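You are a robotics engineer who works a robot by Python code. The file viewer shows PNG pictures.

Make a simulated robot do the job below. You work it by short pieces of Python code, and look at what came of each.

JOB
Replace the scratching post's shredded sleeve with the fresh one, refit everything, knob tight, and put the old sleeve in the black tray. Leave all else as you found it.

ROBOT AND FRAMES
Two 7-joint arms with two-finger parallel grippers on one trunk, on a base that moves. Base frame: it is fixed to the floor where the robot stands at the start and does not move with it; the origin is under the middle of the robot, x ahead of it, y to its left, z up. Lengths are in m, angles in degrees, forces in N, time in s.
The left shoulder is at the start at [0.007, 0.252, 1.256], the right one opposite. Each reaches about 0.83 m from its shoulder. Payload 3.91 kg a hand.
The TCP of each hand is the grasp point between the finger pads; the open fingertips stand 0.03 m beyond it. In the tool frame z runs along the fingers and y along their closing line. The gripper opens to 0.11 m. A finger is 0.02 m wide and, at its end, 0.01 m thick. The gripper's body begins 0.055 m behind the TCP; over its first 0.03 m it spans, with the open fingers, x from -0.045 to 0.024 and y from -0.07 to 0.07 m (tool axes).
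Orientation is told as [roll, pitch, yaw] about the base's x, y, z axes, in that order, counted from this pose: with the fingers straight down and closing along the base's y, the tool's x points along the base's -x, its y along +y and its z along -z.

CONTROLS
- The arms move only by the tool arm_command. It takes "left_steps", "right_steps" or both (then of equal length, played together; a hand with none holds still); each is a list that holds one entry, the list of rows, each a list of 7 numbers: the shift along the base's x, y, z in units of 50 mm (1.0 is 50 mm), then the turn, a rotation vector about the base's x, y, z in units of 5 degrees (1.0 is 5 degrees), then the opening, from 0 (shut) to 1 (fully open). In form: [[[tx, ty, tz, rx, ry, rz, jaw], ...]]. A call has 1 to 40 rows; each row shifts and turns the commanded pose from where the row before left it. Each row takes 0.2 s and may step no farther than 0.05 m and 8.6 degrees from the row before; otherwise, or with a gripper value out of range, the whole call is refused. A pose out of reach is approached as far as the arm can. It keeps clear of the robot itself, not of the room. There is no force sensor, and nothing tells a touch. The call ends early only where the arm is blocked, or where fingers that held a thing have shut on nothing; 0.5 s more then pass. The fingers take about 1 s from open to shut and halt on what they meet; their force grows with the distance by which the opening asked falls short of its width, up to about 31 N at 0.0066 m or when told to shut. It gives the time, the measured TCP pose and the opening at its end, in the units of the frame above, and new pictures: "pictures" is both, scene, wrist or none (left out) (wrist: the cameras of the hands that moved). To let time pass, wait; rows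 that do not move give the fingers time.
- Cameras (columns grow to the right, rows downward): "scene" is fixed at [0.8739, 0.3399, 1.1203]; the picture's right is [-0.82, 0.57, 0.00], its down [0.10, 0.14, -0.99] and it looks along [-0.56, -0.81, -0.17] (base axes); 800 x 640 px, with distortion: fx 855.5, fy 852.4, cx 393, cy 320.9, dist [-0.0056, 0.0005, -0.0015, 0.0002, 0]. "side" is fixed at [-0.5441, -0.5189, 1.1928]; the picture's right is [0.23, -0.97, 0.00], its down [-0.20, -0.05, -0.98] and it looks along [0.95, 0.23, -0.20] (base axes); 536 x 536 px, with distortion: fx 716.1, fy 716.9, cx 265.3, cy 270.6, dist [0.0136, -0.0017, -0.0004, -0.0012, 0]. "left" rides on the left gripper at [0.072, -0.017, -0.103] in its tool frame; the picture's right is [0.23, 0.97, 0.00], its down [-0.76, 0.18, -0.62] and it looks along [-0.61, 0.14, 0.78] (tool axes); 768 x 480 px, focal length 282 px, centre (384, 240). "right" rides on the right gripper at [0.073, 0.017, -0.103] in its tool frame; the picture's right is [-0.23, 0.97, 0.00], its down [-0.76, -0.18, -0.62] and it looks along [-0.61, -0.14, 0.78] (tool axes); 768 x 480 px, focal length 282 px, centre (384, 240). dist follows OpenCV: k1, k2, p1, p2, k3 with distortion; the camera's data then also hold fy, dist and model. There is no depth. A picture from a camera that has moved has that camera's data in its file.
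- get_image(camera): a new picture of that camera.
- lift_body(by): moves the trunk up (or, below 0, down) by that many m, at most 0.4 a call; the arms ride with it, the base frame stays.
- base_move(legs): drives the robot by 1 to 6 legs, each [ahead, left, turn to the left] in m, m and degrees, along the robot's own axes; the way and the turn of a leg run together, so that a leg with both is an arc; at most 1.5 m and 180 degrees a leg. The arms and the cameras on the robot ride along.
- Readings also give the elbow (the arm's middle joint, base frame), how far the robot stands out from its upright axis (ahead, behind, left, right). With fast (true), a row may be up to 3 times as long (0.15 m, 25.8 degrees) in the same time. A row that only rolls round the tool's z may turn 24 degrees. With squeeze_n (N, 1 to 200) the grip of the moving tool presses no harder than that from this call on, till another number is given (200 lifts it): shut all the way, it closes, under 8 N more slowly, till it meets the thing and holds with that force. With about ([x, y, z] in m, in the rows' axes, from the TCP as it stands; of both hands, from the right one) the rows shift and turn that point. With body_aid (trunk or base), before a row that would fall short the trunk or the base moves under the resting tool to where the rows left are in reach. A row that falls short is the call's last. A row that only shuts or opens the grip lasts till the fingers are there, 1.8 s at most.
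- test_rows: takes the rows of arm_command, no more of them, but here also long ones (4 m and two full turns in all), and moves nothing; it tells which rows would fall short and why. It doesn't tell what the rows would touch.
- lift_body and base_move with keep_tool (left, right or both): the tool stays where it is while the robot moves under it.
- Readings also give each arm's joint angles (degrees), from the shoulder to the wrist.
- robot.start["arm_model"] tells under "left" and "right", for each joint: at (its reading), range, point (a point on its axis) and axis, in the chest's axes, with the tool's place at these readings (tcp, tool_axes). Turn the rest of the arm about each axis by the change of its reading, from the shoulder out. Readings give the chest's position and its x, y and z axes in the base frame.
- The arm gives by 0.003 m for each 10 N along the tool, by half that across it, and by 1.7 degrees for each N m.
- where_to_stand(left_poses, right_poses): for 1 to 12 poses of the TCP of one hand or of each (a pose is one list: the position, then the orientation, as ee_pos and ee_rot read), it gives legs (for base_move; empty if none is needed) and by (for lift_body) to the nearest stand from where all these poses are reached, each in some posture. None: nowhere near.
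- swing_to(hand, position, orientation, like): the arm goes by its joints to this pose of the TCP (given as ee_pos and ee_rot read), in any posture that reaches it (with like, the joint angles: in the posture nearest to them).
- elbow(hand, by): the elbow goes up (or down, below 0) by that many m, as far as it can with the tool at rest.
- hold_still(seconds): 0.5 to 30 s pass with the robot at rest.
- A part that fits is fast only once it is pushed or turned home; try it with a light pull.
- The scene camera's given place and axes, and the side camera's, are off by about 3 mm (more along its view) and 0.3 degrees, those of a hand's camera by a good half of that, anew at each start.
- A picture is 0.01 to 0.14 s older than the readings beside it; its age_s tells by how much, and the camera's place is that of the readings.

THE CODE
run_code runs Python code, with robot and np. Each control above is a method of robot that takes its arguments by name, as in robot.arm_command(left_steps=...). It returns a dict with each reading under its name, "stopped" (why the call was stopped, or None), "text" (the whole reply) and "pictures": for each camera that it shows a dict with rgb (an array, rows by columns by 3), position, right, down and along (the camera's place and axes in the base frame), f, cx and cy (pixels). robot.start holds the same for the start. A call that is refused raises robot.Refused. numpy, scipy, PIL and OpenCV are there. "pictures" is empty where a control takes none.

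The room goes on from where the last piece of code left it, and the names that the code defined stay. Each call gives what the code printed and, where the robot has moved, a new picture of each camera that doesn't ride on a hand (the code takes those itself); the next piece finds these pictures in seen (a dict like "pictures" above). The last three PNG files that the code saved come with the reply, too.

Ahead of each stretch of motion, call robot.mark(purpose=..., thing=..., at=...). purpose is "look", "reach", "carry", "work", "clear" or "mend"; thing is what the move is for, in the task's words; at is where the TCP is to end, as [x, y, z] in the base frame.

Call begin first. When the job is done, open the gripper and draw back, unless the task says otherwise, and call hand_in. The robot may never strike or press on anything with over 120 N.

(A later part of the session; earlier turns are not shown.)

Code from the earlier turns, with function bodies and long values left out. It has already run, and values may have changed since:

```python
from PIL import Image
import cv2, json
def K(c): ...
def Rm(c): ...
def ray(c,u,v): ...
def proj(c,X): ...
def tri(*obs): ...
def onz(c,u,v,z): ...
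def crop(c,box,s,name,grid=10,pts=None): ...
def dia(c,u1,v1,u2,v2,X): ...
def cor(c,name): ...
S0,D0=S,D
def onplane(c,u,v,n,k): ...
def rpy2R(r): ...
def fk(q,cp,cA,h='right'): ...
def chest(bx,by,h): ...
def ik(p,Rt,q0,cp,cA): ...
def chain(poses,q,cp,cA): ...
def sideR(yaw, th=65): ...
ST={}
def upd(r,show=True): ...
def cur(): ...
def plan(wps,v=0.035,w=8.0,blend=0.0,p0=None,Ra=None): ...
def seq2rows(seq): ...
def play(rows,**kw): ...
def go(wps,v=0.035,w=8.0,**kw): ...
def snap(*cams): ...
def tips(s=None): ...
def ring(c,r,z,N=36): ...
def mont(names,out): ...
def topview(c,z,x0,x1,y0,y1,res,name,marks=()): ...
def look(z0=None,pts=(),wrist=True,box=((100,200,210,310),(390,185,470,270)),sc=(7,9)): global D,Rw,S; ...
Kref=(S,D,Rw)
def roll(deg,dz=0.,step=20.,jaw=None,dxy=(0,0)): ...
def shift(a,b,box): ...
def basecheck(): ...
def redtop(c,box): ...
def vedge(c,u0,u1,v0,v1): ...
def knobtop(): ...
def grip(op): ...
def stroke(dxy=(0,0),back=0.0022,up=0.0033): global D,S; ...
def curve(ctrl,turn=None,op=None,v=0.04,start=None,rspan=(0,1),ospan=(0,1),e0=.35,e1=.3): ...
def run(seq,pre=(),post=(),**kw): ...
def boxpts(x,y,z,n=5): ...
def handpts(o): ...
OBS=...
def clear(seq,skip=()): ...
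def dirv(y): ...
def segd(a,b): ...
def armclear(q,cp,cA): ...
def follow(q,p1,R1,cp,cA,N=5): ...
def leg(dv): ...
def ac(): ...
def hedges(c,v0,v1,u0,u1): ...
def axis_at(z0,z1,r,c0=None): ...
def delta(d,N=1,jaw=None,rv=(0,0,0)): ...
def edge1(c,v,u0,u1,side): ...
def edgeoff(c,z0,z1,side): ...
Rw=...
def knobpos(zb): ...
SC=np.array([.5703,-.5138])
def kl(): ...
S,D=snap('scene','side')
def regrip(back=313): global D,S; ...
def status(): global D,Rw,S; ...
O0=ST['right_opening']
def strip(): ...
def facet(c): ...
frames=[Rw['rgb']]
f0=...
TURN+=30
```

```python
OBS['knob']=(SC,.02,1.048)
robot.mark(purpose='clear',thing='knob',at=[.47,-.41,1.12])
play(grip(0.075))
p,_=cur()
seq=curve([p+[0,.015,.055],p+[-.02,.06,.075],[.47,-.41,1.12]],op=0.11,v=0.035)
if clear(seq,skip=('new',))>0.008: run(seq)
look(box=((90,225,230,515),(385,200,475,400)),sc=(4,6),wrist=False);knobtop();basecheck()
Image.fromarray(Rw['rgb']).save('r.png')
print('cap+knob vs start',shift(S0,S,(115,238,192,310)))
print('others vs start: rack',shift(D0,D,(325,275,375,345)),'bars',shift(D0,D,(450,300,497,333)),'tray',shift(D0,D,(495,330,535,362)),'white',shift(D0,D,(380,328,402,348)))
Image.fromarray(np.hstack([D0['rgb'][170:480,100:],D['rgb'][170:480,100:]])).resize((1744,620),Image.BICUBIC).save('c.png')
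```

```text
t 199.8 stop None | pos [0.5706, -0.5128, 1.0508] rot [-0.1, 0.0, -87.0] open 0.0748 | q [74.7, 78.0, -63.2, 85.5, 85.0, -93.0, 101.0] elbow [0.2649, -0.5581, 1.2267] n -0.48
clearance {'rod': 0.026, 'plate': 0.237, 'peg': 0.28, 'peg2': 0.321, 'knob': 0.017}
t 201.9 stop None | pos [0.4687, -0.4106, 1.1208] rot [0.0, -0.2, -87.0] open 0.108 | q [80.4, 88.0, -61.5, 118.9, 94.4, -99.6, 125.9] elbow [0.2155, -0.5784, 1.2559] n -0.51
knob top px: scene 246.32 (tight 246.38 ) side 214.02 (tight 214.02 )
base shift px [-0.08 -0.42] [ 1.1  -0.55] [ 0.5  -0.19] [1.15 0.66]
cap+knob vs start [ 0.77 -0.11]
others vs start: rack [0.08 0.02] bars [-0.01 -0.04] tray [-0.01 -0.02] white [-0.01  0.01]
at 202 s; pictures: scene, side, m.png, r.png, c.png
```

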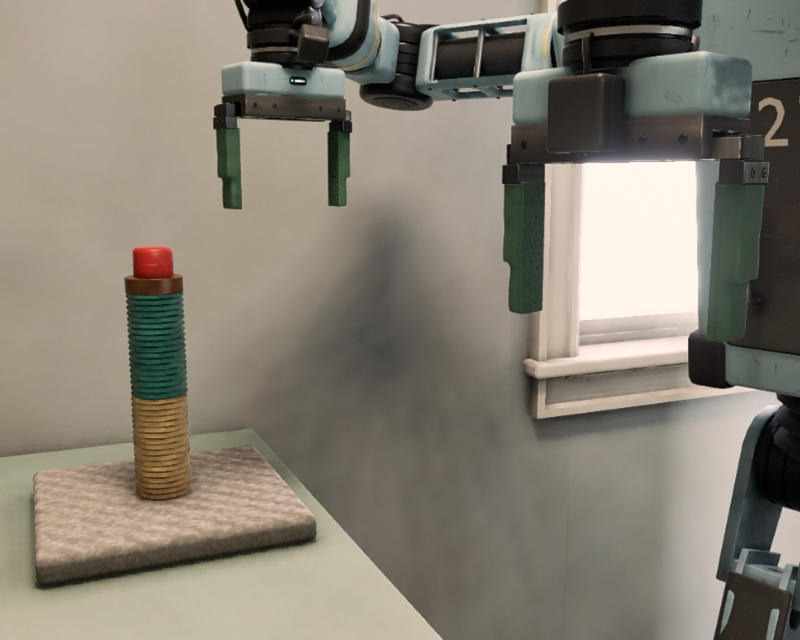

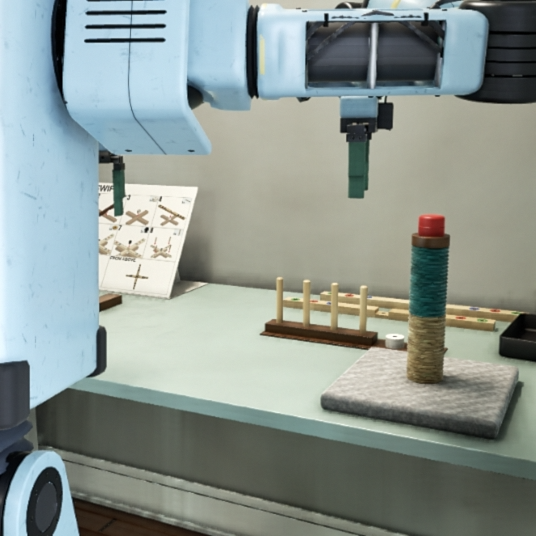

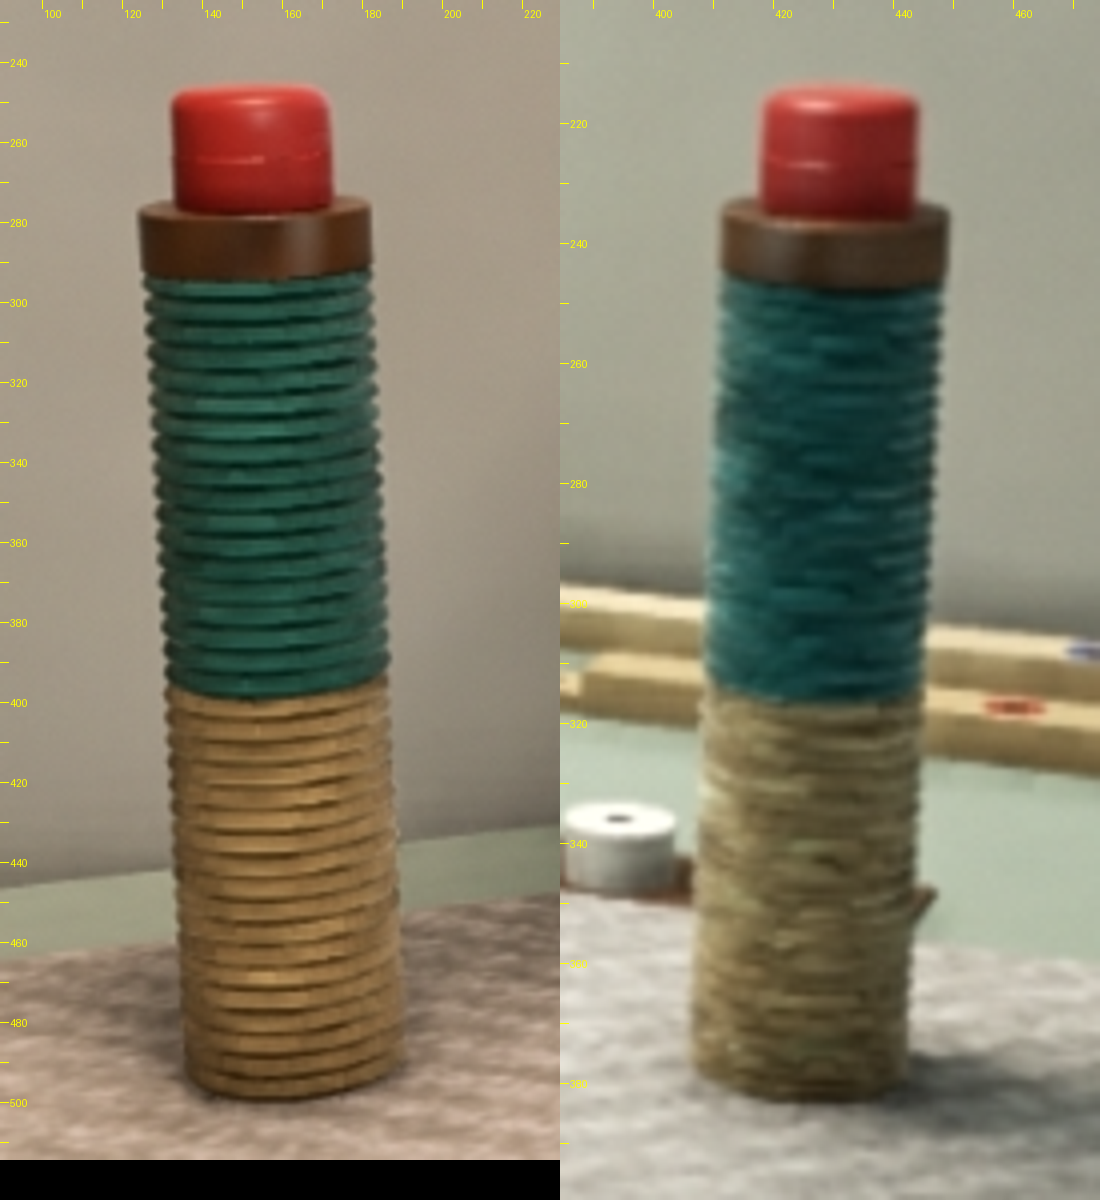

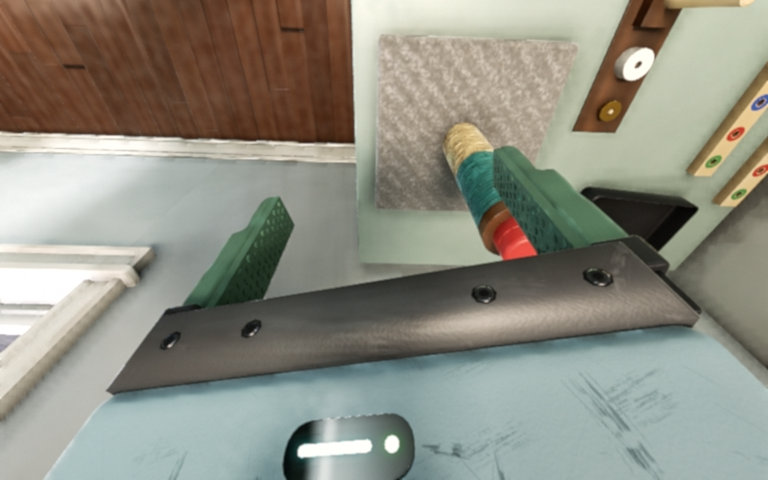

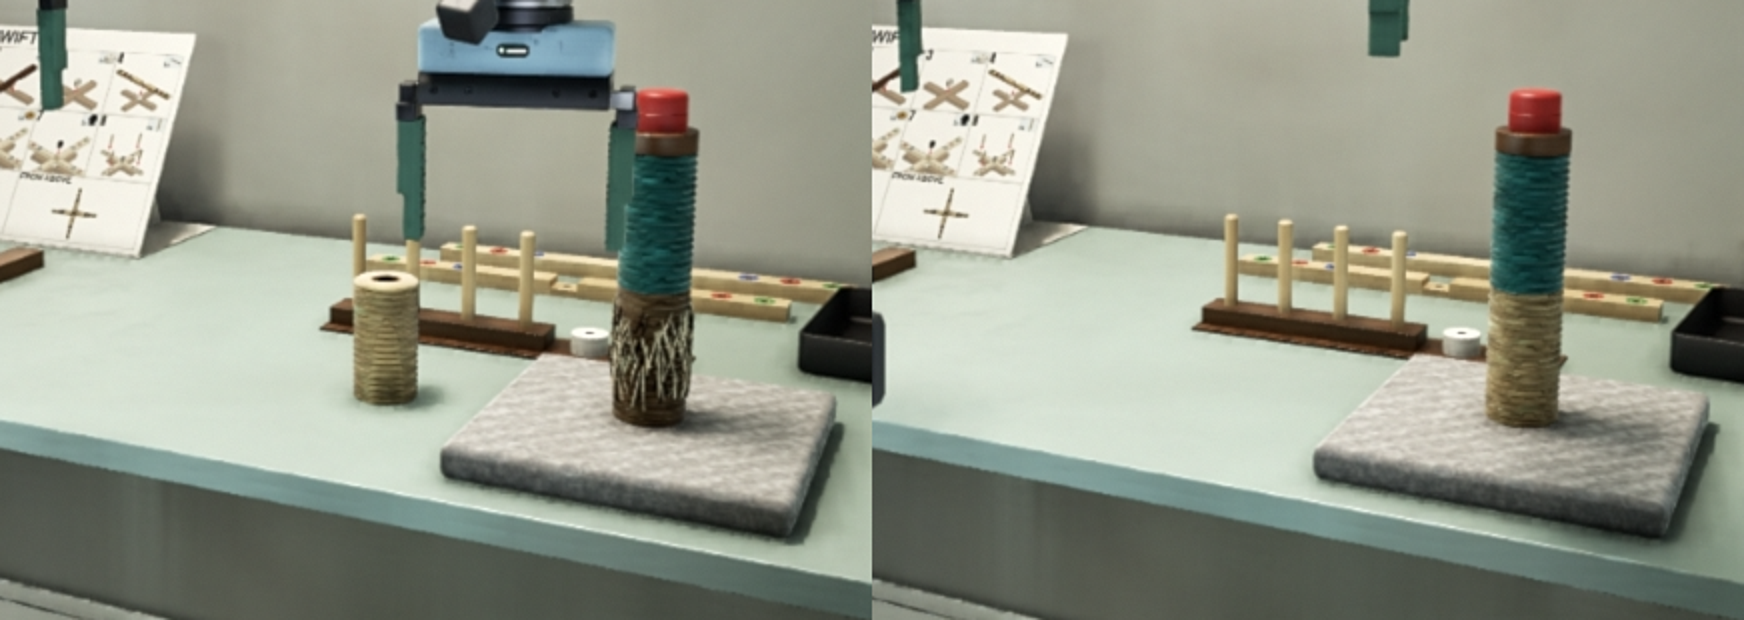

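Request:
hand_in()

```text
Handed in.
```

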